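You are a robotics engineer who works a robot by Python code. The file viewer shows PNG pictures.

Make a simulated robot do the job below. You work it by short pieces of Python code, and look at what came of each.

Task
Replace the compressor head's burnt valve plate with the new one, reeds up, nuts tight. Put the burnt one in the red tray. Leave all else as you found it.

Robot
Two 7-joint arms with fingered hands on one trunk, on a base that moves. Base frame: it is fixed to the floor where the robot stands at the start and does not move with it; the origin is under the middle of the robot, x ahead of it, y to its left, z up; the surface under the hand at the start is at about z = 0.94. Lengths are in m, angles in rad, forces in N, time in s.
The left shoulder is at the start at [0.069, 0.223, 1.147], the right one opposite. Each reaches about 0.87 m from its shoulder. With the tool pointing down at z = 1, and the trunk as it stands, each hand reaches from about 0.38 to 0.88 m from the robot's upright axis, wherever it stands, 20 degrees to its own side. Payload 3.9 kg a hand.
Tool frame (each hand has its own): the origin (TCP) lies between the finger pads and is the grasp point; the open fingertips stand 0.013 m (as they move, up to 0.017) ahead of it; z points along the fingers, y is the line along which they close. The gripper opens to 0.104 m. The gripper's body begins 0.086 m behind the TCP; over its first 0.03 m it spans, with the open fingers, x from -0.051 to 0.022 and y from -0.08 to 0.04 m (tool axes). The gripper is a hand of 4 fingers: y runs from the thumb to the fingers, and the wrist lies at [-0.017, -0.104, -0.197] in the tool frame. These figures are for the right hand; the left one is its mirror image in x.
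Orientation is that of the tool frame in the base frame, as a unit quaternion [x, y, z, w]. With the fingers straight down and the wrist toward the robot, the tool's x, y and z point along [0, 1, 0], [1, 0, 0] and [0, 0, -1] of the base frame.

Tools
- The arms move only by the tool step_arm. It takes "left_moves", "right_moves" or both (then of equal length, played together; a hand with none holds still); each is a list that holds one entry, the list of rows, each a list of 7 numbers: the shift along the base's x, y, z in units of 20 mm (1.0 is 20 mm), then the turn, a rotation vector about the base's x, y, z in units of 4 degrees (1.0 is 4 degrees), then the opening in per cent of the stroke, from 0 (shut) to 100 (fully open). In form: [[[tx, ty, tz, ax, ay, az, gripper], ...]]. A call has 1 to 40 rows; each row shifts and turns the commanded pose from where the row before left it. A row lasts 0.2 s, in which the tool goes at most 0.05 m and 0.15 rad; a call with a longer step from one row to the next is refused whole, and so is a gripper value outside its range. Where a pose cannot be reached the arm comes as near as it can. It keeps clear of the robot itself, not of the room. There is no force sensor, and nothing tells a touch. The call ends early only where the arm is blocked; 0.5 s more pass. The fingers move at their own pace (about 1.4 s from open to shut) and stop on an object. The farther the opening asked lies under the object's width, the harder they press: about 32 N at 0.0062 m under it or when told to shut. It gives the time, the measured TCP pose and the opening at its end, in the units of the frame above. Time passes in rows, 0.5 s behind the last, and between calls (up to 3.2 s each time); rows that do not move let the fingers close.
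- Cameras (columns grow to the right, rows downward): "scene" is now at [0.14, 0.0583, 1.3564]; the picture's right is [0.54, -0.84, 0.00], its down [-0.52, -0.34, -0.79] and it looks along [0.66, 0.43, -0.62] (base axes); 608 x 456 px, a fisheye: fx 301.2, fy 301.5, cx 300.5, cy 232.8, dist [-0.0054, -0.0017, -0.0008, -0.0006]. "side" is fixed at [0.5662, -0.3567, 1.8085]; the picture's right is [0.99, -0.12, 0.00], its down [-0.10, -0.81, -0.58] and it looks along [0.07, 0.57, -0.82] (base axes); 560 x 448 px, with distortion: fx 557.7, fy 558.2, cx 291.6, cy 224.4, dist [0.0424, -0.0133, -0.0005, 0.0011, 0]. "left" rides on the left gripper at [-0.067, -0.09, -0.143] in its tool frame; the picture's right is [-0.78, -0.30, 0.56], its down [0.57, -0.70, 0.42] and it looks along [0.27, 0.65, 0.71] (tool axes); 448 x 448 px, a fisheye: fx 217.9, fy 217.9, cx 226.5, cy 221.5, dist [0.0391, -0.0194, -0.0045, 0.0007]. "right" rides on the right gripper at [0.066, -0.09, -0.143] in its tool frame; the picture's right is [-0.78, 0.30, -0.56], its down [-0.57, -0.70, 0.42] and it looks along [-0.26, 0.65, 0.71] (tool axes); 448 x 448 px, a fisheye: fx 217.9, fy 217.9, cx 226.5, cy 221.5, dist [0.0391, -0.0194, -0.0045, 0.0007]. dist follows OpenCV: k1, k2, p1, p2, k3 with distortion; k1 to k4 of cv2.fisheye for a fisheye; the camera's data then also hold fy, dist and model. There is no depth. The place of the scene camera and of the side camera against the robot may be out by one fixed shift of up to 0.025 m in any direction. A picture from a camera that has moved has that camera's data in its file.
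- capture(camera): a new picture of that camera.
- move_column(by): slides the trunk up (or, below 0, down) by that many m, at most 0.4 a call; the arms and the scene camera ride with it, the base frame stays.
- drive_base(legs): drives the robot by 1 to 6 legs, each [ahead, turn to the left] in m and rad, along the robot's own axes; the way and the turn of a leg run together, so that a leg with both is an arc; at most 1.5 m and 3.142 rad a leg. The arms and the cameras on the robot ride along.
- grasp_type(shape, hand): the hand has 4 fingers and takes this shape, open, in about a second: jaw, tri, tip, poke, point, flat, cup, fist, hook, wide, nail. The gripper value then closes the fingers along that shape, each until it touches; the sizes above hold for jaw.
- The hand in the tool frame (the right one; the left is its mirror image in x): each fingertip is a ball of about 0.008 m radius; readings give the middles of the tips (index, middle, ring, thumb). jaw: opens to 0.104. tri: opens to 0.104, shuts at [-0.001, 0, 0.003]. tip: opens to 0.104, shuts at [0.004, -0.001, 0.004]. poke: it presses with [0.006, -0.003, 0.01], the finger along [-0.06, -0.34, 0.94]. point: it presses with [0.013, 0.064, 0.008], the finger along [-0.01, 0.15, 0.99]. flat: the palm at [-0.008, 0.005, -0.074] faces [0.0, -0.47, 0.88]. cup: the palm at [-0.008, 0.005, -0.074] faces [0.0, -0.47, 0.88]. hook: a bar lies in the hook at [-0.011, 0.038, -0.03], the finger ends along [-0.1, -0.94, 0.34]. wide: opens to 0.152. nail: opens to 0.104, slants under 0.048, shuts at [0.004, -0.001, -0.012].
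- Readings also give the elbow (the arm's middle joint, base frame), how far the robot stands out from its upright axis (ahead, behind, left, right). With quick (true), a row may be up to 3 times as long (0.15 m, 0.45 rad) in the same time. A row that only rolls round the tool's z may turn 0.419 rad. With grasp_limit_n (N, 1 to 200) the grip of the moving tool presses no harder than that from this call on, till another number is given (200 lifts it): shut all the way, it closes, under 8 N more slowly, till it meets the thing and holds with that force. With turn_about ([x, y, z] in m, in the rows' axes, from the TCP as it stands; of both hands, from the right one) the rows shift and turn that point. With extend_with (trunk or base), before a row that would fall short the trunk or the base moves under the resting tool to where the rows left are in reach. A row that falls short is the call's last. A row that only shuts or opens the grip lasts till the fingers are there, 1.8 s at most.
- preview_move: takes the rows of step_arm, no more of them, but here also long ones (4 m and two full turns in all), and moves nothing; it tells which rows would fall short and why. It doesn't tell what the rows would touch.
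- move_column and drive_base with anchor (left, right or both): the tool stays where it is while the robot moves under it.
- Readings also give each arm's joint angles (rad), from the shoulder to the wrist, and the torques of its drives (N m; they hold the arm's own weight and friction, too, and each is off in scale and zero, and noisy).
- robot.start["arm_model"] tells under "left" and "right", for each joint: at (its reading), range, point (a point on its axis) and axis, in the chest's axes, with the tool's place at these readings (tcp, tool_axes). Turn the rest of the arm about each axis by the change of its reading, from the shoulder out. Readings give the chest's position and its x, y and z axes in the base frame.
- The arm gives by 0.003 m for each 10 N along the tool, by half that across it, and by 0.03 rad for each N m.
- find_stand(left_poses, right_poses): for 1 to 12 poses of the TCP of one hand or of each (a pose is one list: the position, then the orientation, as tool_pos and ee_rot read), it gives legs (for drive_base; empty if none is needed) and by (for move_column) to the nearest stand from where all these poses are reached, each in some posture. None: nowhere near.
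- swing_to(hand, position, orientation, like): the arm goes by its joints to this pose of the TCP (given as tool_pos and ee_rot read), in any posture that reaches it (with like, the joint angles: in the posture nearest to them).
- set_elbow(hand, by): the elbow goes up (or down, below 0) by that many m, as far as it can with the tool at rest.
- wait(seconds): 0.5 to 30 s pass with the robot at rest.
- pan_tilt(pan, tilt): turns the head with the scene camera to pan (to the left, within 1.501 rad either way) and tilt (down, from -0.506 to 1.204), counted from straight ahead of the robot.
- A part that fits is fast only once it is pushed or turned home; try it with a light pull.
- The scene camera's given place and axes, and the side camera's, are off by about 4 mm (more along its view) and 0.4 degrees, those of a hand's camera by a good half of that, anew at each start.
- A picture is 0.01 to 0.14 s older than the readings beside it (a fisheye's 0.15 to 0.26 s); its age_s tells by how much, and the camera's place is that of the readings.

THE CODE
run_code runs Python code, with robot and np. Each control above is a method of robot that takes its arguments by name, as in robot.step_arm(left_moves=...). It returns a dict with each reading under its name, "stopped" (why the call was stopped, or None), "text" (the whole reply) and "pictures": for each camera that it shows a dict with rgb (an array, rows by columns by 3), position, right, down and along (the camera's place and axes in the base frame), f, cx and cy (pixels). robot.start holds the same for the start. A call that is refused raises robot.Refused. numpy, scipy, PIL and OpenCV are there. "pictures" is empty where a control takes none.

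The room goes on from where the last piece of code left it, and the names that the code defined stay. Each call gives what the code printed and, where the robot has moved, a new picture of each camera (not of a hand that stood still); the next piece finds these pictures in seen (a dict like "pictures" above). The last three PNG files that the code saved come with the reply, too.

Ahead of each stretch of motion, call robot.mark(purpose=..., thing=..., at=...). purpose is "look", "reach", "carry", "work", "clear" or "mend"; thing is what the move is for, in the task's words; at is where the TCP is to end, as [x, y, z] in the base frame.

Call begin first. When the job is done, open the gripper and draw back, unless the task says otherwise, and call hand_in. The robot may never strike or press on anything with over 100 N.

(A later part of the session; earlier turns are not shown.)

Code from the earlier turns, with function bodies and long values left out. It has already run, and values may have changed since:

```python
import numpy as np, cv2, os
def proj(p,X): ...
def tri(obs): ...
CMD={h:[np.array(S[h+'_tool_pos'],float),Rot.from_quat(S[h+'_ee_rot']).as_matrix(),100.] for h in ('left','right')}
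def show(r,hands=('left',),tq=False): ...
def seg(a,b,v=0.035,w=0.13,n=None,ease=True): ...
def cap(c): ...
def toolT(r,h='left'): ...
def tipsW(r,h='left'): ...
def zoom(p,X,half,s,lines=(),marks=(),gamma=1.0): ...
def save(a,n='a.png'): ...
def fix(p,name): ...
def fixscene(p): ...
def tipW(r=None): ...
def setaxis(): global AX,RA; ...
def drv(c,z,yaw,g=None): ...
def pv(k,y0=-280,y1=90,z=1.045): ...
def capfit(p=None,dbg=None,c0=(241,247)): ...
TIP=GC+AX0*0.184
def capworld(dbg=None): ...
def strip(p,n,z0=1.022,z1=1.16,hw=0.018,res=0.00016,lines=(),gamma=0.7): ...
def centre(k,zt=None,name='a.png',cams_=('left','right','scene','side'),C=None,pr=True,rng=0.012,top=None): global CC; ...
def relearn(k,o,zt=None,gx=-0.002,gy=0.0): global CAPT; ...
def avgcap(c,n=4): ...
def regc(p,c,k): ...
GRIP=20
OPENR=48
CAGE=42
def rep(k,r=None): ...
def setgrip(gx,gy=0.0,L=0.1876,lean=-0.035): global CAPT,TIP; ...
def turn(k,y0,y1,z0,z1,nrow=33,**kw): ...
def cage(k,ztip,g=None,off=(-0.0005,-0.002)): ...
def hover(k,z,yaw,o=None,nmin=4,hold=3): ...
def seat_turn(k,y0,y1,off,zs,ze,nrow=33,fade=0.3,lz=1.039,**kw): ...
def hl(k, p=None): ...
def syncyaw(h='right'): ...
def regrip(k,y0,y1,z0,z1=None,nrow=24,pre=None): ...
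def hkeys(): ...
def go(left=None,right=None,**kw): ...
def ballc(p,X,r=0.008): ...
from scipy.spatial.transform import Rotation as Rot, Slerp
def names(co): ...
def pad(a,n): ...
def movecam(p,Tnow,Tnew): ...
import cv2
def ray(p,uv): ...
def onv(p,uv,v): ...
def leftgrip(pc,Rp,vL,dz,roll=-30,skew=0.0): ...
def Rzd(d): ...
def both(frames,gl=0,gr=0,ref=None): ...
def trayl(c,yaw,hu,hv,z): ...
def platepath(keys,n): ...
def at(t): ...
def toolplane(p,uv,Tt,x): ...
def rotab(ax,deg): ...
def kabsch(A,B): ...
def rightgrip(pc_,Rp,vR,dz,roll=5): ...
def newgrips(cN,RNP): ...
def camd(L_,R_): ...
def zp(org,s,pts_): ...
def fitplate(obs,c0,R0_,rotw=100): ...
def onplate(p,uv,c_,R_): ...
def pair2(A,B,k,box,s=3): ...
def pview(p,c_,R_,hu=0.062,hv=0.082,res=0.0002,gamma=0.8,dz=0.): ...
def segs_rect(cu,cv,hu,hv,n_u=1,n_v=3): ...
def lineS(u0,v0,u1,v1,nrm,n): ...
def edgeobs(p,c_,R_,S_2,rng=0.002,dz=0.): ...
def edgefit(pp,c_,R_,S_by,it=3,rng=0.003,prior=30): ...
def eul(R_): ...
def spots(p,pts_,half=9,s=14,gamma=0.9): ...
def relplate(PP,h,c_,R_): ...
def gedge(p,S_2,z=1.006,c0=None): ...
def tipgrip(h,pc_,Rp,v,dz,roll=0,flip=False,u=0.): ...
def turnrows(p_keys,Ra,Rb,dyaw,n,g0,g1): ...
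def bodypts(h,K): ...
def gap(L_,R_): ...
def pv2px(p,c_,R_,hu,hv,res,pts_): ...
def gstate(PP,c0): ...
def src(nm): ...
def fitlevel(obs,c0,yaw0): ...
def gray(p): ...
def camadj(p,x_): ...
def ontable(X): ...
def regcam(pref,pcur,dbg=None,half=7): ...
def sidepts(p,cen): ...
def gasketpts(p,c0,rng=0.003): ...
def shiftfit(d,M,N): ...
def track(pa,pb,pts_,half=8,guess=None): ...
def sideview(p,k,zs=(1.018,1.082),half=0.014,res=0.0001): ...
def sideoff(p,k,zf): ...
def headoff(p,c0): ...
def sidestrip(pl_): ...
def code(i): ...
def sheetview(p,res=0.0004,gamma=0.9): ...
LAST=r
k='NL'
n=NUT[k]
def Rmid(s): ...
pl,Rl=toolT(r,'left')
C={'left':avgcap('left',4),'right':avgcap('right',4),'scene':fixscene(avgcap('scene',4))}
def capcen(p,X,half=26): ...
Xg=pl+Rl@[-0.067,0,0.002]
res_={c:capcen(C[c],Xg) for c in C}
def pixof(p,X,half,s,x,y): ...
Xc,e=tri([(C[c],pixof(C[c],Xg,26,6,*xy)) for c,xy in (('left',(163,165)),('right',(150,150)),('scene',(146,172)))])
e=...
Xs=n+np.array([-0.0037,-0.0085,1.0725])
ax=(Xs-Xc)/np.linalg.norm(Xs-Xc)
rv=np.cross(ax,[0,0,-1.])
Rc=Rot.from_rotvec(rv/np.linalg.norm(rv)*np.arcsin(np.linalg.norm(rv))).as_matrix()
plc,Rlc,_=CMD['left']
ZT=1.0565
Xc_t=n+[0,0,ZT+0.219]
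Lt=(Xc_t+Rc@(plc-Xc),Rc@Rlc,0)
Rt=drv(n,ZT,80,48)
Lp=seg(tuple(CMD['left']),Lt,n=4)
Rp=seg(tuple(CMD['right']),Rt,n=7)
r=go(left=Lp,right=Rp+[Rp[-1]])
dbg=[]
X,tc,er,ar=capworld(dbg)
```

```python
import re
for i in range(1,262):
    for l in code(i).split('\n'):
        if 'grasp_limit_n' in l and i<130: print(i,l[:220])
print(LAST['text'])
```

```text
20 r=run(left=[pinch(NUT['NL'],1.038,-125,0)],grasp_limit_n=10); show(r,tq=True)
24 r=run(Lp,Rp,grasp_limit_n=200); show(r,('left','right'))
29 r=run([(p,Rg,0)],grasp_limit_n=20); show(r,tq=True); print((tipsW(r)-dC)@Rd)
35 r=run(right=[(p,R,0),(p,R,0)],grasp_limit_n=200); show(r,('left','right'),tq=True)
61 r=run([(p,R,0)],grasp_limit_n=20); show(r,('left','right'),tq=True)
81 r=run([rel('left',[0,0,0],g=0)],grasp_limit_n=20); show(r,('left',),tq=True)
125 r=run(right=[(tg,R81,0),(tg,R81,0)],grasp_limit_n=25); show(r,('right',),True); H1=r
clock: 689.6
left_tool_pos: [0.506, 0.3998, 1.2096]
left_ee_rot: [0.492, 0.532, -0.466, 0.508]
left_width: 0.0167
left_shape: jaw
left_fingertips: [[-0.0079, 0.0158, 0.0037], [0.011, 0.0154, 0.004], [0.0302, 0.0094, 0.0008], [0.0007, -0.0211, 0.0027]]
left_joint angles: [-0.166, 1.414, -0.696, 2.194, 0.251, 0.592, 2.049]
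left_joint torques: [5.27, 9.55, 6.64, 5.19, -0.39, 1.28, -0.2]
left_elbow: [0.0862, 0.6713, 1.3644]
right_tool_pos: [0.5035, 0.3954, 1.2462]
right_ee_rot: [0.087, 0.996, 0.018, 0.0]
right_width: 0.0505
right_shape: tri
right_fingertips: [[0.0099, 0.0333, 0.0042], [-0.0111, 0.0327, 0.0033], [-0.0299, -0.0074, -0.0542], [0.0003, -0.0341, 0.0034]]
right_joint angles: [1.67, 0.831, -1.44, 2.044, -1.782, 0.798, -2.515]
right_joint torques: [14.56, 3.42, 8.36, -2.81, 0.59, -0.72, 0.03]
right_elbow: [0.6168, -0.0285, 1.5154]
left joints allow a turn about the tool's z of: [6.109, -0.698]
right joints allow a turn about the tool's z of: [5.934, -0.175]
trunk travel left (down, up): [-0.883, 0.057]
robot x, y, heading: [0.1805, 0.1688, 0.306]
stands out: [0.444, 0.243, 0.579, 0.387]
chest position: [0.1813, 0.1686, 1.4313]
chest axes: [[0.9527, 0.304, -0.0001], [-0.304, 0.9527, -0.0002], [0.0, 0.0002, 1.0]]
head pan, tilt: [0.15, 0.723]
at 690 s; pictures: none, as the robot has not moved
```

```python
p,R,_=CMD['right']
robot.mark(purpose='reach',thing='nut driver',at=p.tolist())
r=go(right=[(p,R,OPENR-12),(p,R,GRIP),(p,R,GRIP),(p,R,GRIP)],grasp_limit_n=200); rep(k)
assert 0.019<r['right_width']<0.029
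plc,Rlc,_=CMD['left']; cg=cage(k,ZT-0.002)
r=go(left=[(plc,Rlc,CAGE)]+seg((plc,Rlc,CAGE),cg,n=2)+[cg],grasp_limit_n=20); rep(k); show(r,('left','right'))
o=centre(k,zt=ZT,cams_=('left','right','scene'),rng=0.01); print(hl(k),capfit())
```

```text
t 692.1 tip [  -1.1   -0.4 1057.1] err [-0.6 -0.7  0.6] yaw 80.0 w 0.024 idx [ 8.8 18.9] mid [-11.3  18.8] th [ -0.3 -20.6] tq7 0.08 Lw 0.0168 
 t 694.3 tip [  -1.3   -0.3 1056.9] err [-0.8 -0.6  0.4] yaw 80.0 w 0.0236 idx [ 8.8 18.9] mid [-11.4  19.1] th [ -0.3 -20.3] tq7 0.11 Lw 0.0414 
left pos [0.5029 0.3981 1.2048] err mm [-0.1 -0.9  0.3] yaw 4.9 rot err [ 0.01 -0.23 -0.07] w 0.0414 t 694.3 stop None
right pos [0.5036 0.3956 1.246 ] err mm [-0.8 -0.6  0.4] yaw 80.0 rot err [0.08 0.17 0.02] w 0.0236 t 694.3 stop None
 tip-nut mm [ 1.1 -3.7] res [ 0.   0.1 -0.2] top [ 0.5 -2.8] TCP [  -0.8   -0.6 1246. ]
(np.float64(82.9), np.float64(0.7)) (array([244.528 , 244.5911]), np.float64(0.2631539728077726))
at 694 s; pictures: scene, right, left, side, a.png
```

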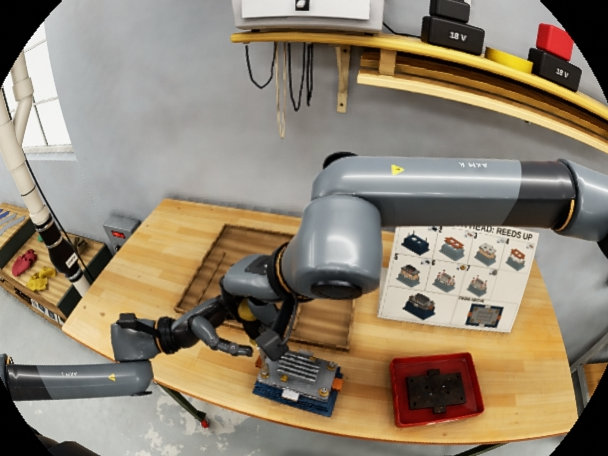

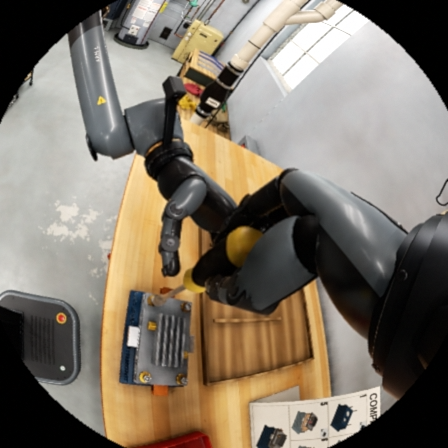

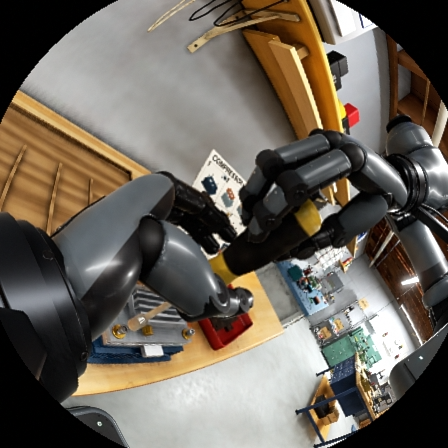

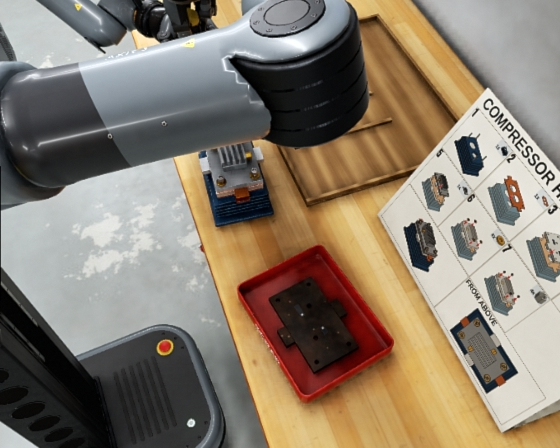

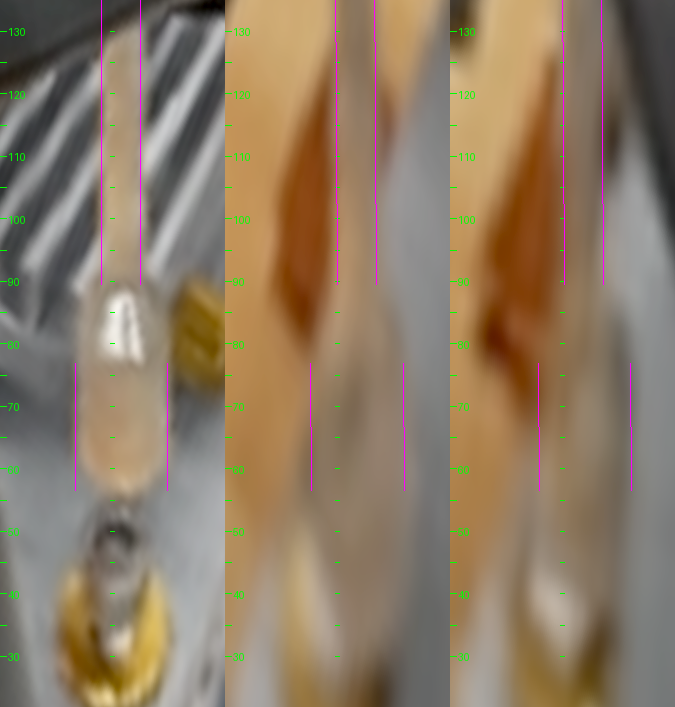

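```python
relearn(k,o,zt=1.0569,gx=-0.0013,gy=-0.001); print(TIP,AX)
robot.mark(purpose='reach',thing='near-left nut',at=drv(n,1.050,80)[0].tolist())
r=hover(k,1.0505,80); rep(k); show(r,('left','right'))
o=centre(k,cams_=('left','right','scene'),rng=0.005); print(hl(k),capfit())
for yb in (-280,-276): print(pv(k,80,yb,1.04))
```

```text
[-0.003  -0.0095  0.1889] [-0.0088 -0.0451  0.9989]
 t 695.8 tip [   2.7   -0.7 1050.5] err [ 1.3 -0.1 -0. ] yaw 80.1 w 0.0236 idx [ 8.8 18.9] mid [-11.4  19.1] th [ -0.3 -20.3] tq7 0.07 Lw 0.0414 
left pos [0.5022 0.3996 1.1969] err mm [-0.8  0.6 -1.6] yaw 4.8 rot err [-0.1  -0.23 -0.19] w 0.0414 t 695.8 stop None
right pos [0.5055 0.3975 1.2396] err mm [ 1.3 -0.1 -0. ] yaw 80.1 rot err [-0.23 -0.14  0.13] w 0.0236 t 695.8 stop None
 tip-nut mm [ 1.3 -0.9] res [-0.  -0.1  0.2] top [ 2.1 -1.9] TCP [   1.1    1.3 1239.6]
(np.float64(75.0), np.float64(-1.1)) (array([244.5526, 244.6923]), np.float64(0.24208774106301476))
every row is in reach
every row is in reach
at 696 s; pictures: scene, right, left, side, a.png
```

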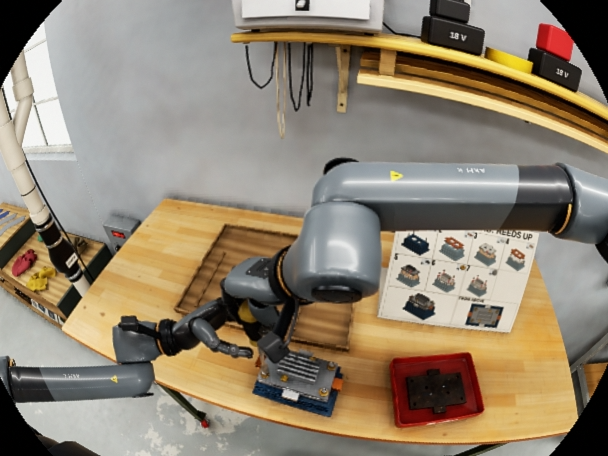

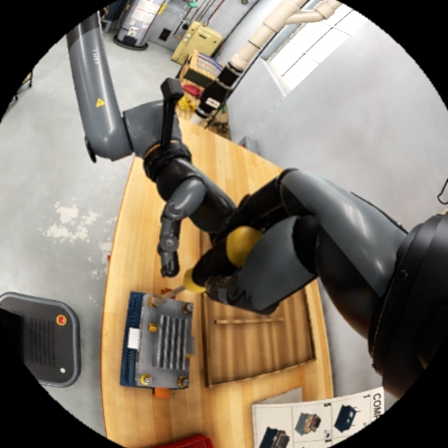

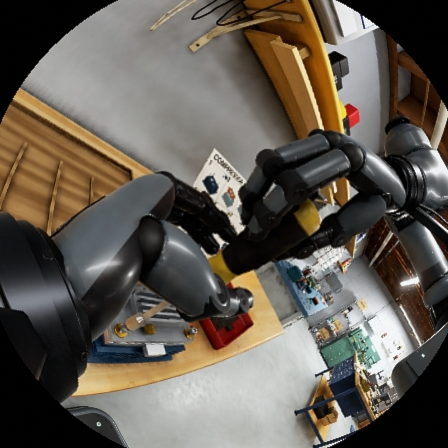

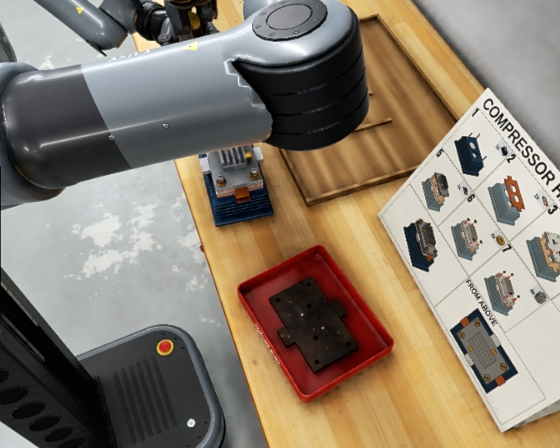

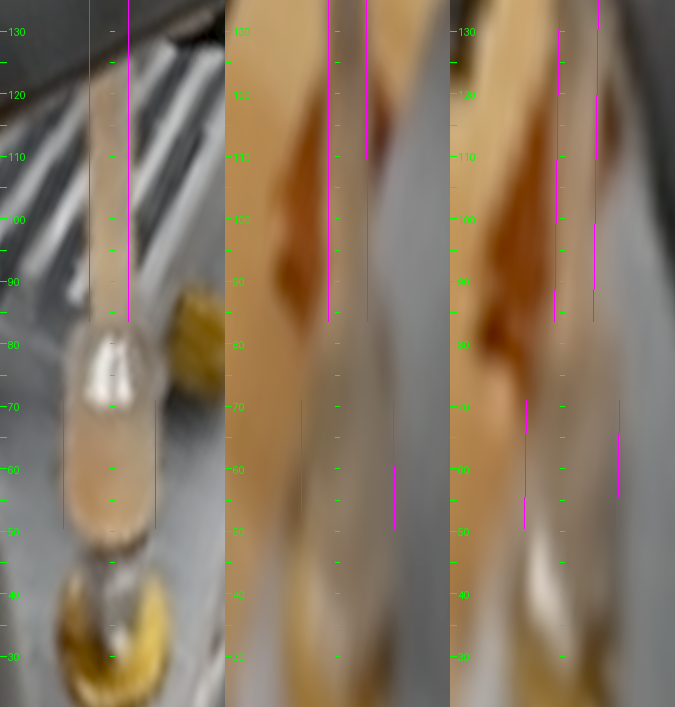

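```python
TIP=TIP+np.array([0,0,-0.0022]); setaxis()
YS,YE=80,-280
robot.mark(purpose='work',thing='near-left nut',at=drv(n,1.040,YE)[0].tolist())
r=seat_turn(k,YS,YE,o,1.0425,1.040); rep(k); syncyaw(); show(r,('right',),True)
print(hl(k),capfit())
o=centre(k,rng=0.005,cams_=('left','right','scene'))
```

```text
t 704.0 tip [   0.1   -0.5 1044.7] err [ 0.4 -0.8  4.7] yaw 80.2 w 0.0241 idx [ 8.8 18.9] mid [-11.2  19. ] th [  1.3 -19.8] tq7 -0.07 Lw 0.0414 
 rot err [-0.01  0.06  0.25]
right pos [0.5036 0.3969 1.2316] err mm [ 0.4 -0.8  4.7] yaw 80.2 rot err [-0.01  0.06  0.25] w 0.0241 t 704.0 stop None
   q [2.416, 0.625, -2.33, 2.18, -0.192, -0.126, 2.583] tq [9.75, 3.36, 2.75, -3.14, 0.0, 0.19, -0.07] tips [[0.0088, 0.0189, 0.004], [-0.0112, 0.019, 0.0028], [-0.0302, -0.0039, -0.0651], [0.0013, -0.0198, 0.0012]]
(np.float64(65.7), np.float64(-1.1)) (array([244.8342, 243.3842]), np.float64(0.23593404511876517))
 tip-nut mm [-0.3  1. ] res [-0.  -0.3  0.9] top [ 0.4 -0.8] TCP [  -0.8    0.7 1231.6]
at 704 s; pictures: scene, right, left, side, a.png
```

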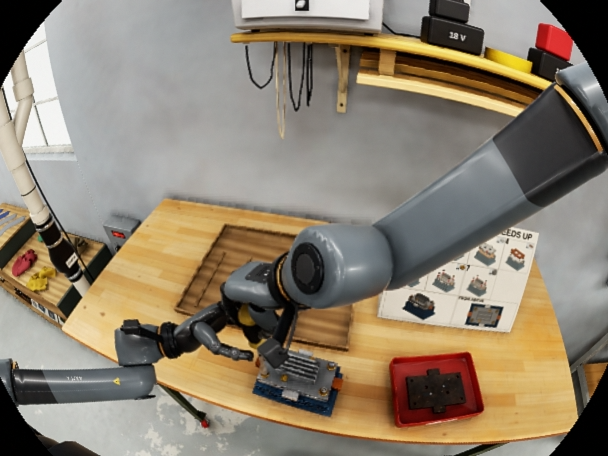

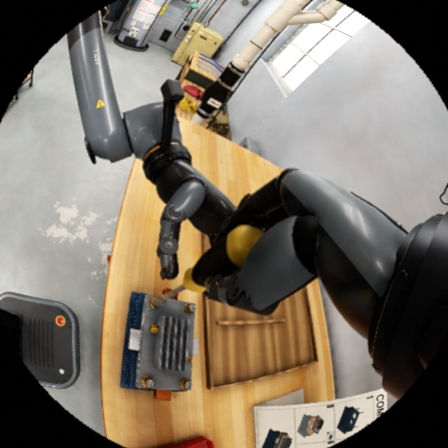

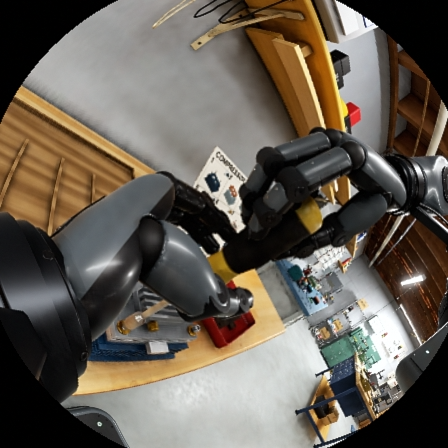

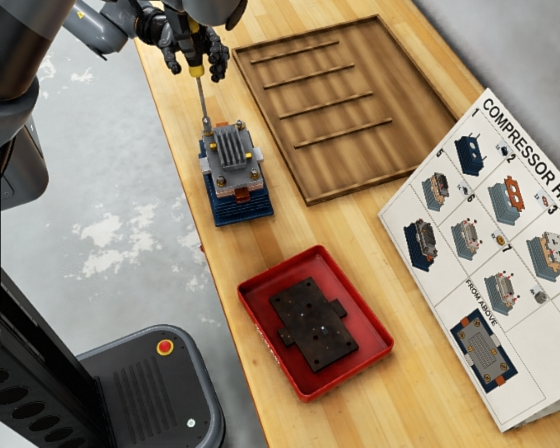

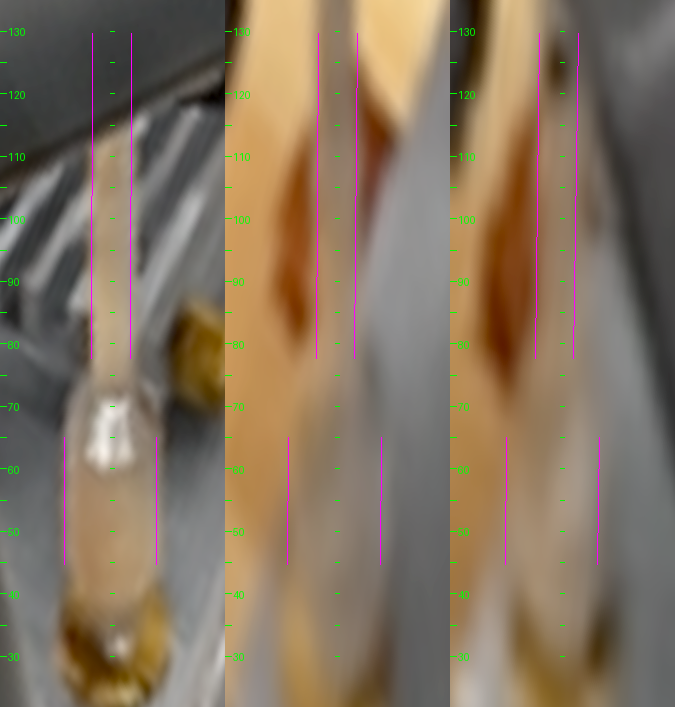

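```python
T1={'left':avgcap('left',10),'side':fix(avgcap('side',10),'side'),'right':avgcap('right',8),'scene':fixscene(avgcap('scene',8))}
print(src('strip')); print(src('sideview'))
ql=regc(T1['left'],'left',k); qs=regc(T1['side'],'side',k)
q0=regc(C['left'],'left',k)
save(np.hstack([strip(q0,n,z1=1.085),strip(ql,n,z1=1.085),strip(qs,n,z1=1.085),strip(regc(T1['right'],'right',k),n,z1=1.085),strip(regc(T1['scene'],'scene',k),n,z1=1.085)]),'a.png')
save(np.hstack([zoom(q0,n+[0,0,1.042],18,16,gamma=0.7),zoom(ql,n+[0,0,1.042],18,16,gamma=0.7)]),'b.png')
```

```text
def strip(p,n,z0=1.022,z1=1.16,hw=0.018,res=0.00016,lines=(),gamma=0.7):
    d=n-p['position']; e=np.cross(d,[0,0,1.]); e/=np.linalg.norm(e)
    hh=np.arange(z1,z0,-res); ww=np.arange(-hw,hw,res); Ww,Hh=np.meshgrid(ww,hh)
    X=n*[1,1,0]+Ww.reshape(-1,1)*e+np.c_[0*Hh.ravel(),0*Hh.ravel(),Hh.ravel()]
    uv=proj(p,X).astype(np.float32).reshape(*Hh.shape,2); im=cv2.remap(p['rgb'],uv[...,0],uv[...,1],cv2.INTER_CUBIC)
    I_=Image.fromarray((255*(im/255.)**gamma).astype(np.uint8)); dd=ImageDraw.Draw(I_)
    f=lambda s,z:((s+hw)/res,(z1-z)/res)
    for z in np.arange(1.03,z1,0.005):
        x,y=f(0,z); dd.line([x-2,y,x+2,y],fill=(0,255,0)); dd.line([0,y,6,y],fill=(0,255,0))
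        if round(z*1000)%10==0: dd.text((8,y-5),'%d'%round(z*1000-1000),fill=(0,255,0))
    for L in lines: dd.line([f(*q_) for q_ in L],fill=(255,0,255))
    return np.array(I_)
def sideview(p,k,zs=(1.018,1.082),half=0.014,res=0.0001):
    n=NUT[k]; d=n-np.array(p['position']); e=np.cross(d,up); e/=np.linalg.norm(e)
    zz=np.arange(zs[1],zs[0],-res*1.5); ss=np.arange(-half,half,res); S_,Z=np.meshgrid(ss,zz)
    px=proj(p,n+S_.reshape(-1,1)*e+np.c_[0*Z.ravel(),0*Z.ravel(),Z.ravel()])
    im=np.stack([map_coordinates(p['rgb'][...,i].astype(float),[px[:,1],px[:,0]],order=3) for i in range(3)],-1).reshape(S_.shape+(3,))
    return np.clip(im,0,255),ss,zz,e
at 704 s; pictures: a.png, b.png
```

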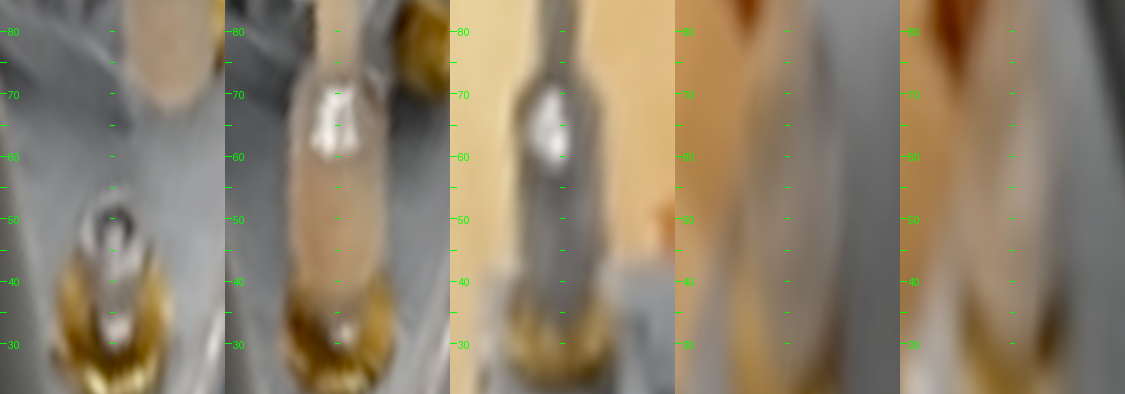

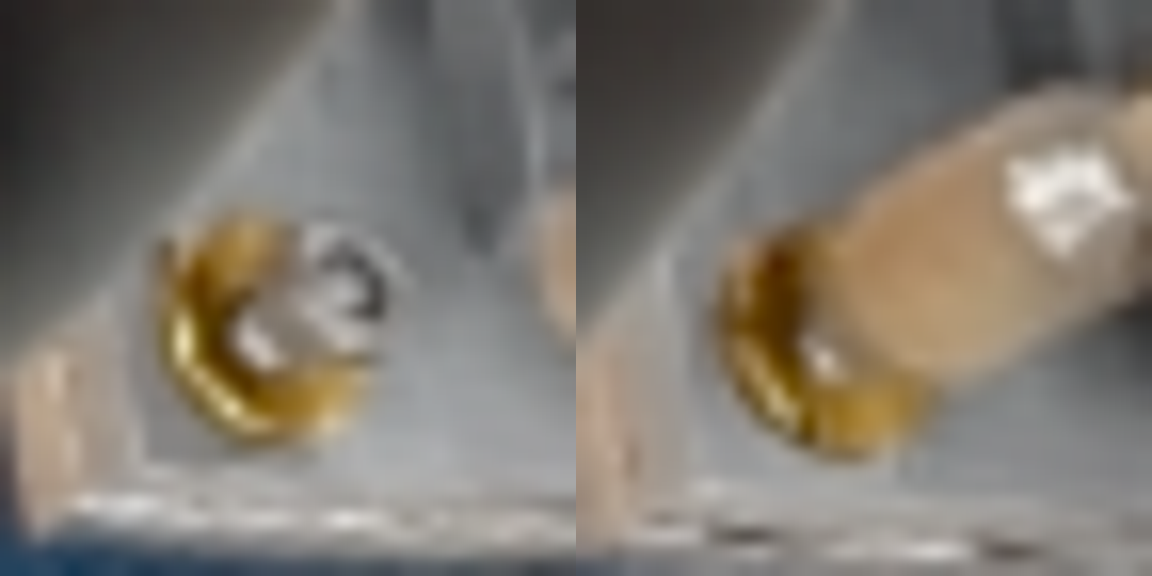

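```python
setgrip(-0.0005,L=0.190)
robot.mark(purpose='work',thing='near-left nut',at=drv(n,1.040,YE)[0].tolist())
r=regrip(k,YE,YS,1.0435,1.0435); rep(k); print('  hl',hl(k),'cap',np.round(capfit()[0],1)); syncyaw()
o=centre(k,rng=0.005,cams_=('left','right','scene'))
```

```text
t 714.7 tip [   1.    -0.2 1044.3] err [0.8 0.3 0.8] yaw 80.4 w 0.0233 idx [ 9.4 20.4] mid [-11.4  17.9] th [ -0.7 -19.5] tq7 0.01 Lw 0.0439 
  hl (np.float64(64.7), np.float64(-0.8)) cap [238.3 241.9]
 rot err [-0.17 -0.05  0.36]
 tip-nut mm [-0.9  1.6] res [-0.  -0.1  0.1] top [-1.8 -0.1] TCP [   0.3    0.4 1234.4]
at 715 s; pictures: scene, right, side, a.png
```

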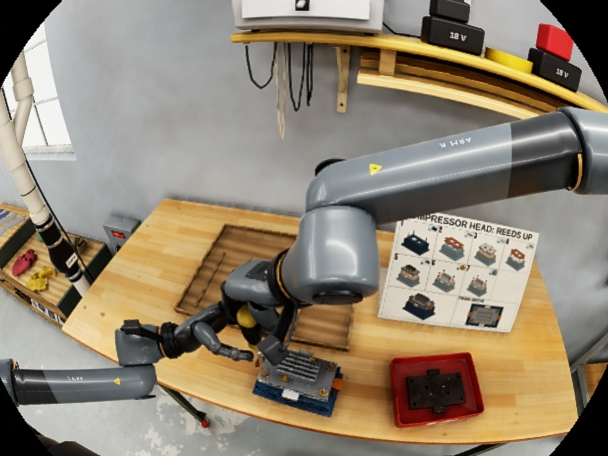

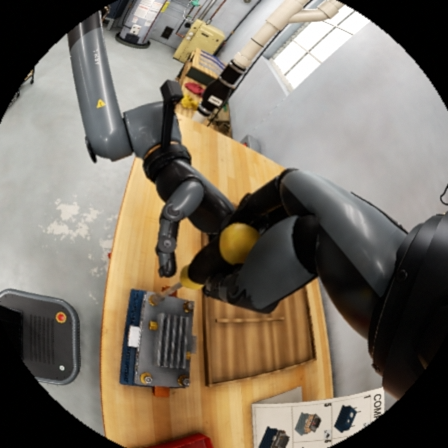

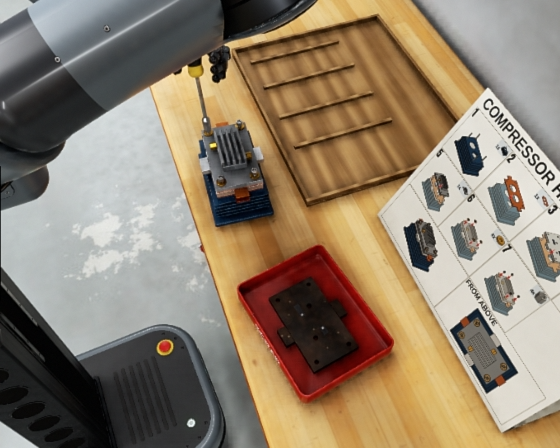

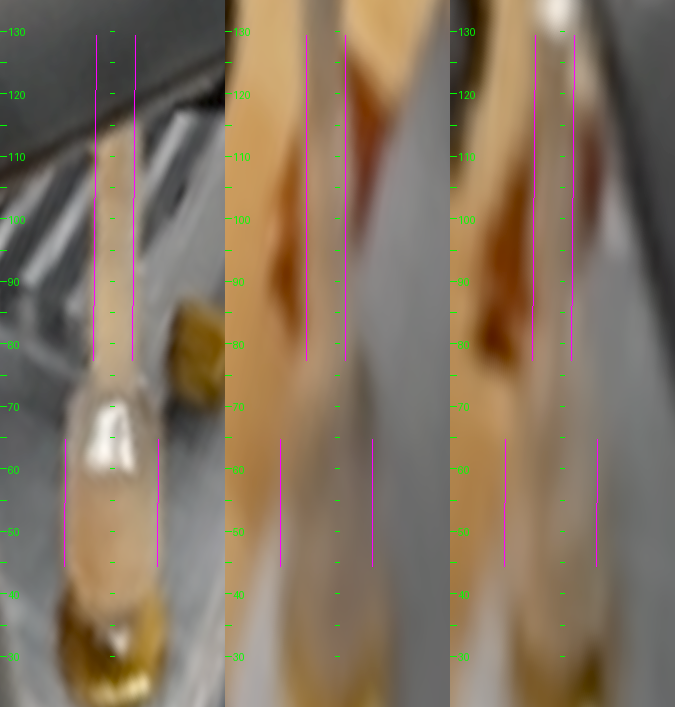

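```python
o=centre(k,rng=0.005,name='b.png')
setgrip(0.002,L=0.190); tp=tipW()
TIP=toolT(LAST,'right')[1].T@(n+[0,0,tp[2]]-toolT(LAST,'right')[0]); g0=np.array([0.002,-0.0003,0]); CAPT=g0-(TIP-g0)/TIP[2]*0.029; setaxis(); print(TIP,AX)
r=turn(k,YS,YE,1.0438,1.0395); rep(k); print('  hl',hl(k),'cap',np.round(capfit()[0],1)); syncyaw()
o=centre(k,rng=0.005)
```

```text
tip-nut mm [-1.1  1.7] res [ 0.1 -0.  -0.1  0.1] top [-2.4 -0.4] TCP [   0.3    0.4 1234.4]
[ 0.0005 -0.0066  0.19  ] [-0.008  -0.033   0.9994]
 t 721.8 tip [  -0.5   -1.8 1039.2] err [ 0.4 -2.  -0.3] yaw 80.3 w 0.0231 idx [ 9.4 20.4] mid [-11.4  17.9] th [ -0.3 -19.2] tq7 0.05 Lw 0.0433 
  hl (np.float64(58.2), np.float64(-0.9)) cap [237.2 242.4]
 rot err [0.05 0.27 0.36]
 tip-nut mm [-1.   2.4] res [-0.3 -0.1  0.5 -0.2] top [-1.4 -3.6] TCP [   2.4   -2.  1229.3]
at 722 s; pictures: scene, right, side, b.png, a.png
```

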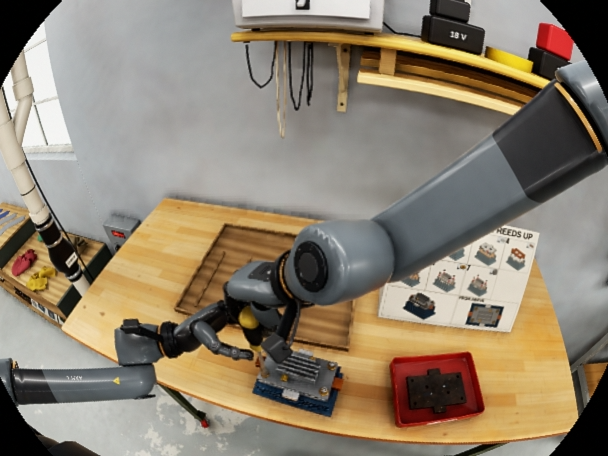

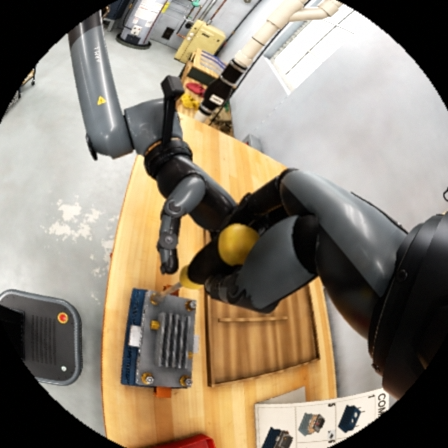

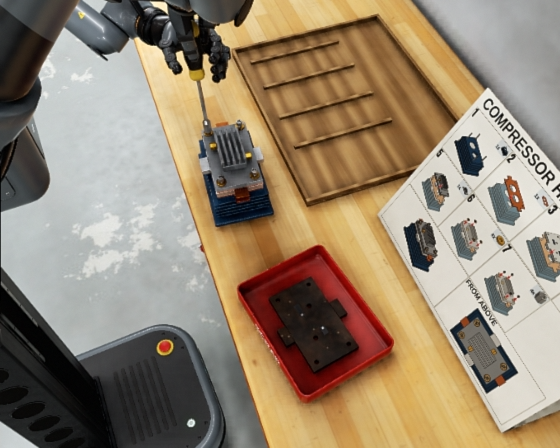

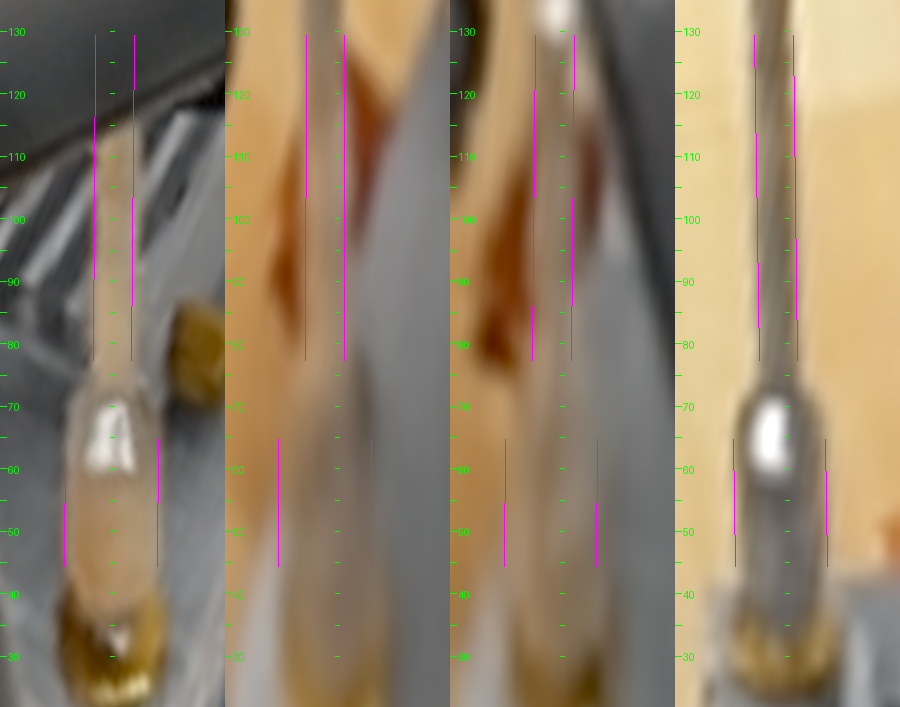

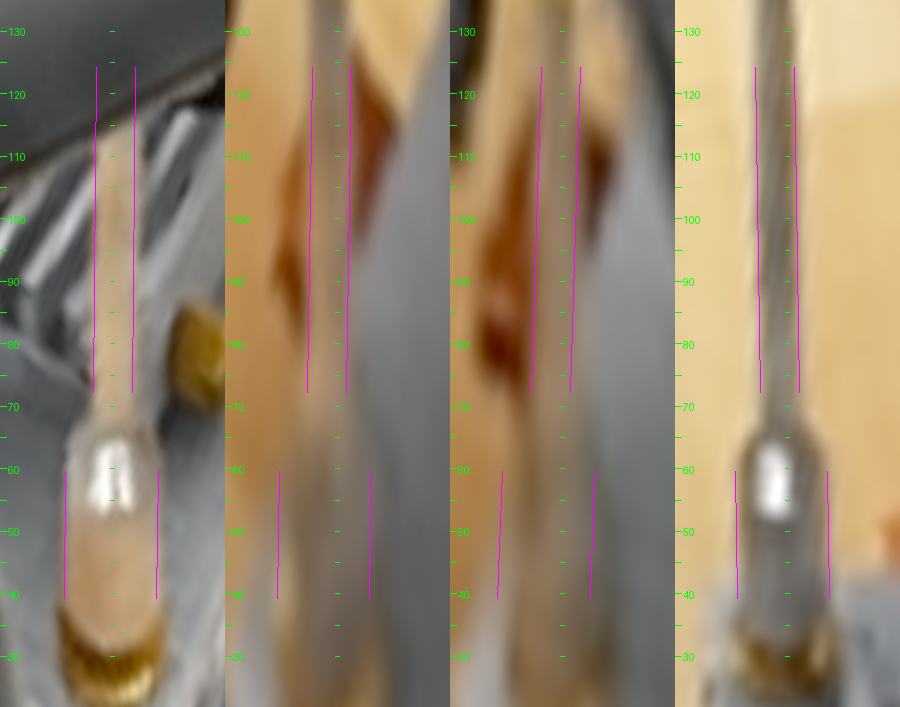

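```python
STATE={'yaw':YE,'turns':2.0}
def roterr(r=None):
    r=LAST if r is None else r
    return np.degrees(Rot.from_matrix(toolT(r,'right')[1]@CMD['right'][1].T).as_rotvec())
def learn_seated(k,L=0.190):
    # driver stands in the nut: take its sideways place in the fingers from the cap's pixel
    global TIP,CAPT
    cp=capfit()[0]; gx=float(np.clip(0.002-(cp[0]-238)*0.00092,-0.006,0.005)); p,R=toolT(LAST,'right')
    g0=np.array([gx,-0.0003,0]); TIP=np.array([gx*0.5,-0.0066,L]); CAPT=g0-(TIP-g0)/TIP[2]*0.029; setaxis(); return cp,gx
def back(k,z,y0=None,pre=None,nrow=None):
    y0=YS if y0 is None else y0; yf=STATE['yaw']; cp=capfit()[0]
    if pre is None and abs(cp[0]-241)>4.5:
        v=toolT(LAST,'right')[1][:,0]*(cp[0]-241)*0.0006; pre=(v[0],v[1]); print('  pre',np.round(v*1e3,1))
    setgrip(-0.0005,L=0.190)
    r=regrip(k,yf,y0,z,z,pre=pre,nrow=nrow or max(6,int(np.ceil(abs(y0-yf)/15)))); STATE['yaw']=y0; rep(k)
    print('  hl',hl(k),'cap',np.round(learn_seated(k)[0],1),'rot',np.round(roterr(),2))
    return not r['stopped'] and 0.019<r['right_width']<0.028
def part(k,dy,z0,z1,nrow=None):
    y0=STATE['yaw']; r=turn(k,y0,y0-dy,z0,z1,nrow=nrow or max(4,int(np.ceil(dy/11)))); STATE['yaw']=y0-dy; STATE['turns']+=dy/360
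    e=roterr(); rep(k); print('  turns %.2f'%STATE['turns'],'rot',np.round(e,2),'hl',hl(k),'cap',np.round(capfit()[0],1))
    return bool(r['stopped']) or e[2]>0.8 or abs(r['right_joint torques'][-1])>0.25
robot.mark(purpose='work',thing='near-left nut',at=drv(n,1.038,YE)[0].tolist())
ok=back(k,1.039); hole0=cap('left')
if ok:
    for i in range(2):
        if part(k,180,1.039-0.0005*i,1.0385-0.0005*i): break
hole1=cap('left'); X=n+[0,0,1.25]
save(np.hstack([zoom(p,X,50,5,gamma=0.6) for p in (hole0,hole1)]),'a.png')
```

```text
t 732.0 tip [   0.2   -0.6 1039.1] err [ 0.  -0.4  0.1] yaw 80.2 w 0.0237 idx [ 8.4 22. ] mid [-11.6  18. ] th [  0.3 -18.5] tq7 0.08 Lw 0.0421 
  hl (np.float64(57.1), np.float64(-1.1)) cap [239.  243.2] rot [-0.05 -0.05  0.24]
 t 735.8 tip [   1.1    0.6 1037.8] err [ 0.3 -0.3 -0.7] yaw -99.8 w 0.0239 idx [ 8.4 22. ] mid [-11.6  18. ] th [  0.3 -18.5] tq7 0.04 Lw 0.0421 
  turns 2.50 rot [ 0.28 -0.25  0.25] hl (np.float64(57.8), np.float64(-0.4)) cap [238.  241.8]
 t 739.8 tip [  -0.7    0.1 1037.9] err [-0.3 -0.4 -0.1] yaw 80.4 w 0.0242 idx [ 8.4 22. ] mid [-11.6  18. ] th [  0.3 -18.5] tq7 0.05 Lw 0.0421 
  turns 3.00 rot [0.17 0.09 0.36] hl (np.float64(56.3), np.float64(-1.3)) cap [238.1 243. ]
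at 740 s; pictures: scene, side, a.png
```

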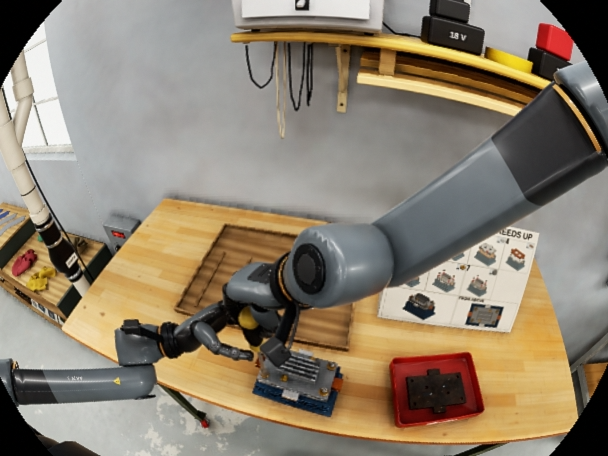

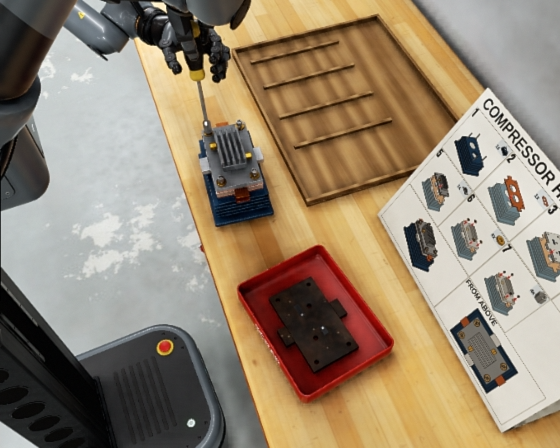

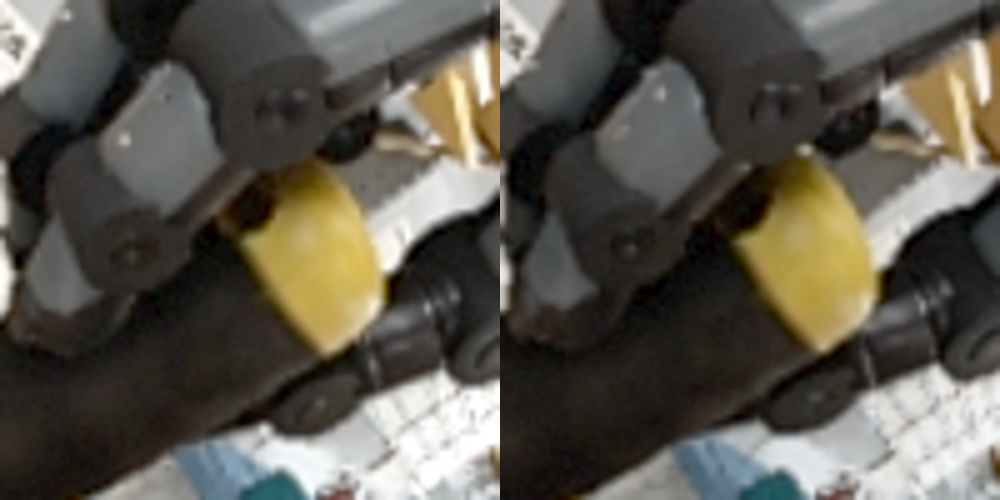

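```python
robot.mark(purpose='work',thing='near-left nut',at=drv(n,1.037,YE)[0].tolist())
ok=back(k,1.038); hole0=cap('left')
if ok:
    for i in range(3):
        if part(k,120,1.038-0.0003*i,1.0377-0.0003*i): break
hole1=cap('left'); X=n+[0,0,1.25]
save(np.hstack([zoom(p,X,50,5,gamma=0.6) for p in (hole0,hole1)]),'a.png')
```

```text
t 749.9 tip [   2.8   -0.3 1038.9] err [ 1.8 -0.5  0.9] yaw 80.5 w 0.0238 idx [ 9.  21.3] mid [-10.7  17.3] th [  0.  -18.5] tq7 0.17 Lw 0.0421 
  hl (np.float64(56.9), np.float64(-0.8)) cap [236.3 244. ] rot [ 0.04 -0.3   0.47]
 t 752.6 tip [   0.1   -0.8 1038.3] err [ 0.5 -0.6  0.6] yaw -39.5 w 0.022 idx [ 9. 21.] mid [-10.6  17.6] th [ -0.1 -19.7] tq7 0.05 Lw 0.0421 
  turns 3.33 rot [-0.06  0.13  0.46] hl (np.float64(56.5), np.float64(-1.5)) cap [235.6 243.5]
 t 755.2 tip [   0.8   -0.6 1038. ] err [ 0.5 -0.5  0.6] yaw -159.8 w 0.022 idx [ 9.3 21.9] mid [-10.9  17. ] th [ -0.1 -19.7] tq7 0.04 Lw 0.0421 
  turns 3.67 rot [-0.02 -0.08  0.2 ] hl (np.float64(56.6), np.float64(-0.5)) cap [234.7 242.9]
 t 758.7 tip [  -1.9   -1.6 1038.5] err [-1.2 -1.7  1.4] yaw 80.3 w 0.0221 idx [ 8.6 19.6] mid [-10.5  18.2] th [ -0.6 -20.8] tq7 0.11 Lw 0.0421 
  turns 4.00 rot [0.03 0.2  0.36] hl (np.float64(55.7), np.float64(-0.9)) cap [234. 245.]
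at 759 s; pictures: scene, side, a.png
```

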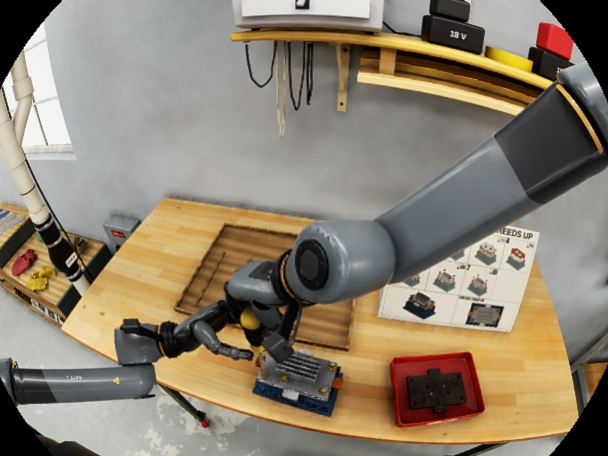

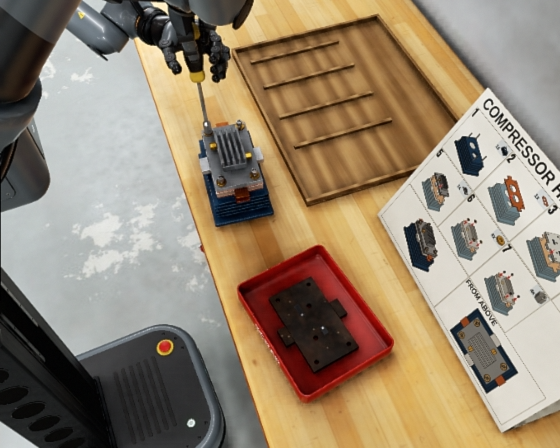

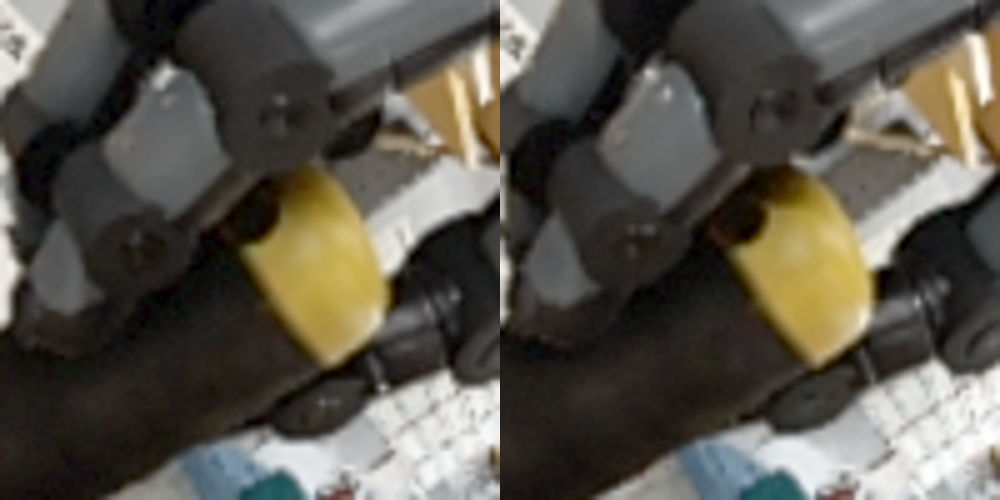

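```python
robot.mark(purpose='work',thing='near-left nut',at=drv(n,1.036,YE)[0].tolist())
v=toolT(LAST,'right')[1][:,0]*(-0.003)
ok=back(k,1.036,pre=(v[0],v[1])); hole0=cap('left')
if ok:
    for i in range(4):
        if part(k,90,1.036-0.0002*i,1.0358-0.0002*i): break
hole1=cap('left'); X=n+[0,0,1.25]
save(np.hstack([zoom(p,X,50,5,gamma=0.6) for p in (hole0,hole1)]),'a.png')
```

```text
t 768.9 tip [  -0.1    0.5 1037.1] err [-0.4 -0.1  1.1] yaw 80.4 w 0.0246 idx [ 8.6 19.6] mid [-11.3  19. ] th [  0.2 -18.9] tq7 -0.01 Lw 0.0433 
  hl (np.float64(54.8), np.float64(-0.7)) cap [238.9 247.6] rot [ 0.17 -0.08  0.36]
 t 772.3 tip [  -0.7    0.5 1036.9] err [-0.1 -0.3  1.1] yaw -9.5 w 0.0207 idx [ 8.1 17.3] mid [-10.4  18. ] th [ -0.4 -19.9] tq7 0.06 Lw 0.0435 
  turns 4.25 rot [0.24 0.18 0.51] hl (np.float64(54.7), np.float64(-1.0)) cap [238.  249.4]
 t 774.6 tip [   1.3   -1.  1038. ] err [ 0.3 -0.4  2.4] yaw -99.5 w 0.0208 idx [ 8.2 18.2] mid [-10.7  19.9] th [ -2.3 -22.3] tq7 0.15 Lw 0.0435 
  turns 4.50 rot [-0.18 -0.31  0.48] hl (np.float64(54.3), np.float64(-1.3)) cap [240.6 251.9]
 t 776.9 tip [  -0.2   -1.3 1036.1] err [ 0.  -0.3  0.7] yaw 170.5 w 0.021 idx [ 7.9 13.6] mid [-10.9  21.1] th [  0.5 -19.9] tq7 0.02 Lw 0.0435 
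  turns 4.75 rot [-0.3   0.06  0.51] hl (np.float64(58.1), np.float64(-1.0)) cap [252.9 259.6]
 t 779.2 tip [  -0.4    3.4 1039.2] err [-0.6  2.5  4. ] yaw 80.6 w 0.0222 idx [ 8.1 18. ] mid [-10.5  23.2] th [  0.5 -19.9] tq7 -0.13 Lw 0.045 
  turns 5.00 rot [ 0.27 -0.04  0.59] hl (np.float64(56.9), np.float64(0.2)) cap [257.3 261.5]
at 779 s; pictures: scene, right, left, side, a.png
```

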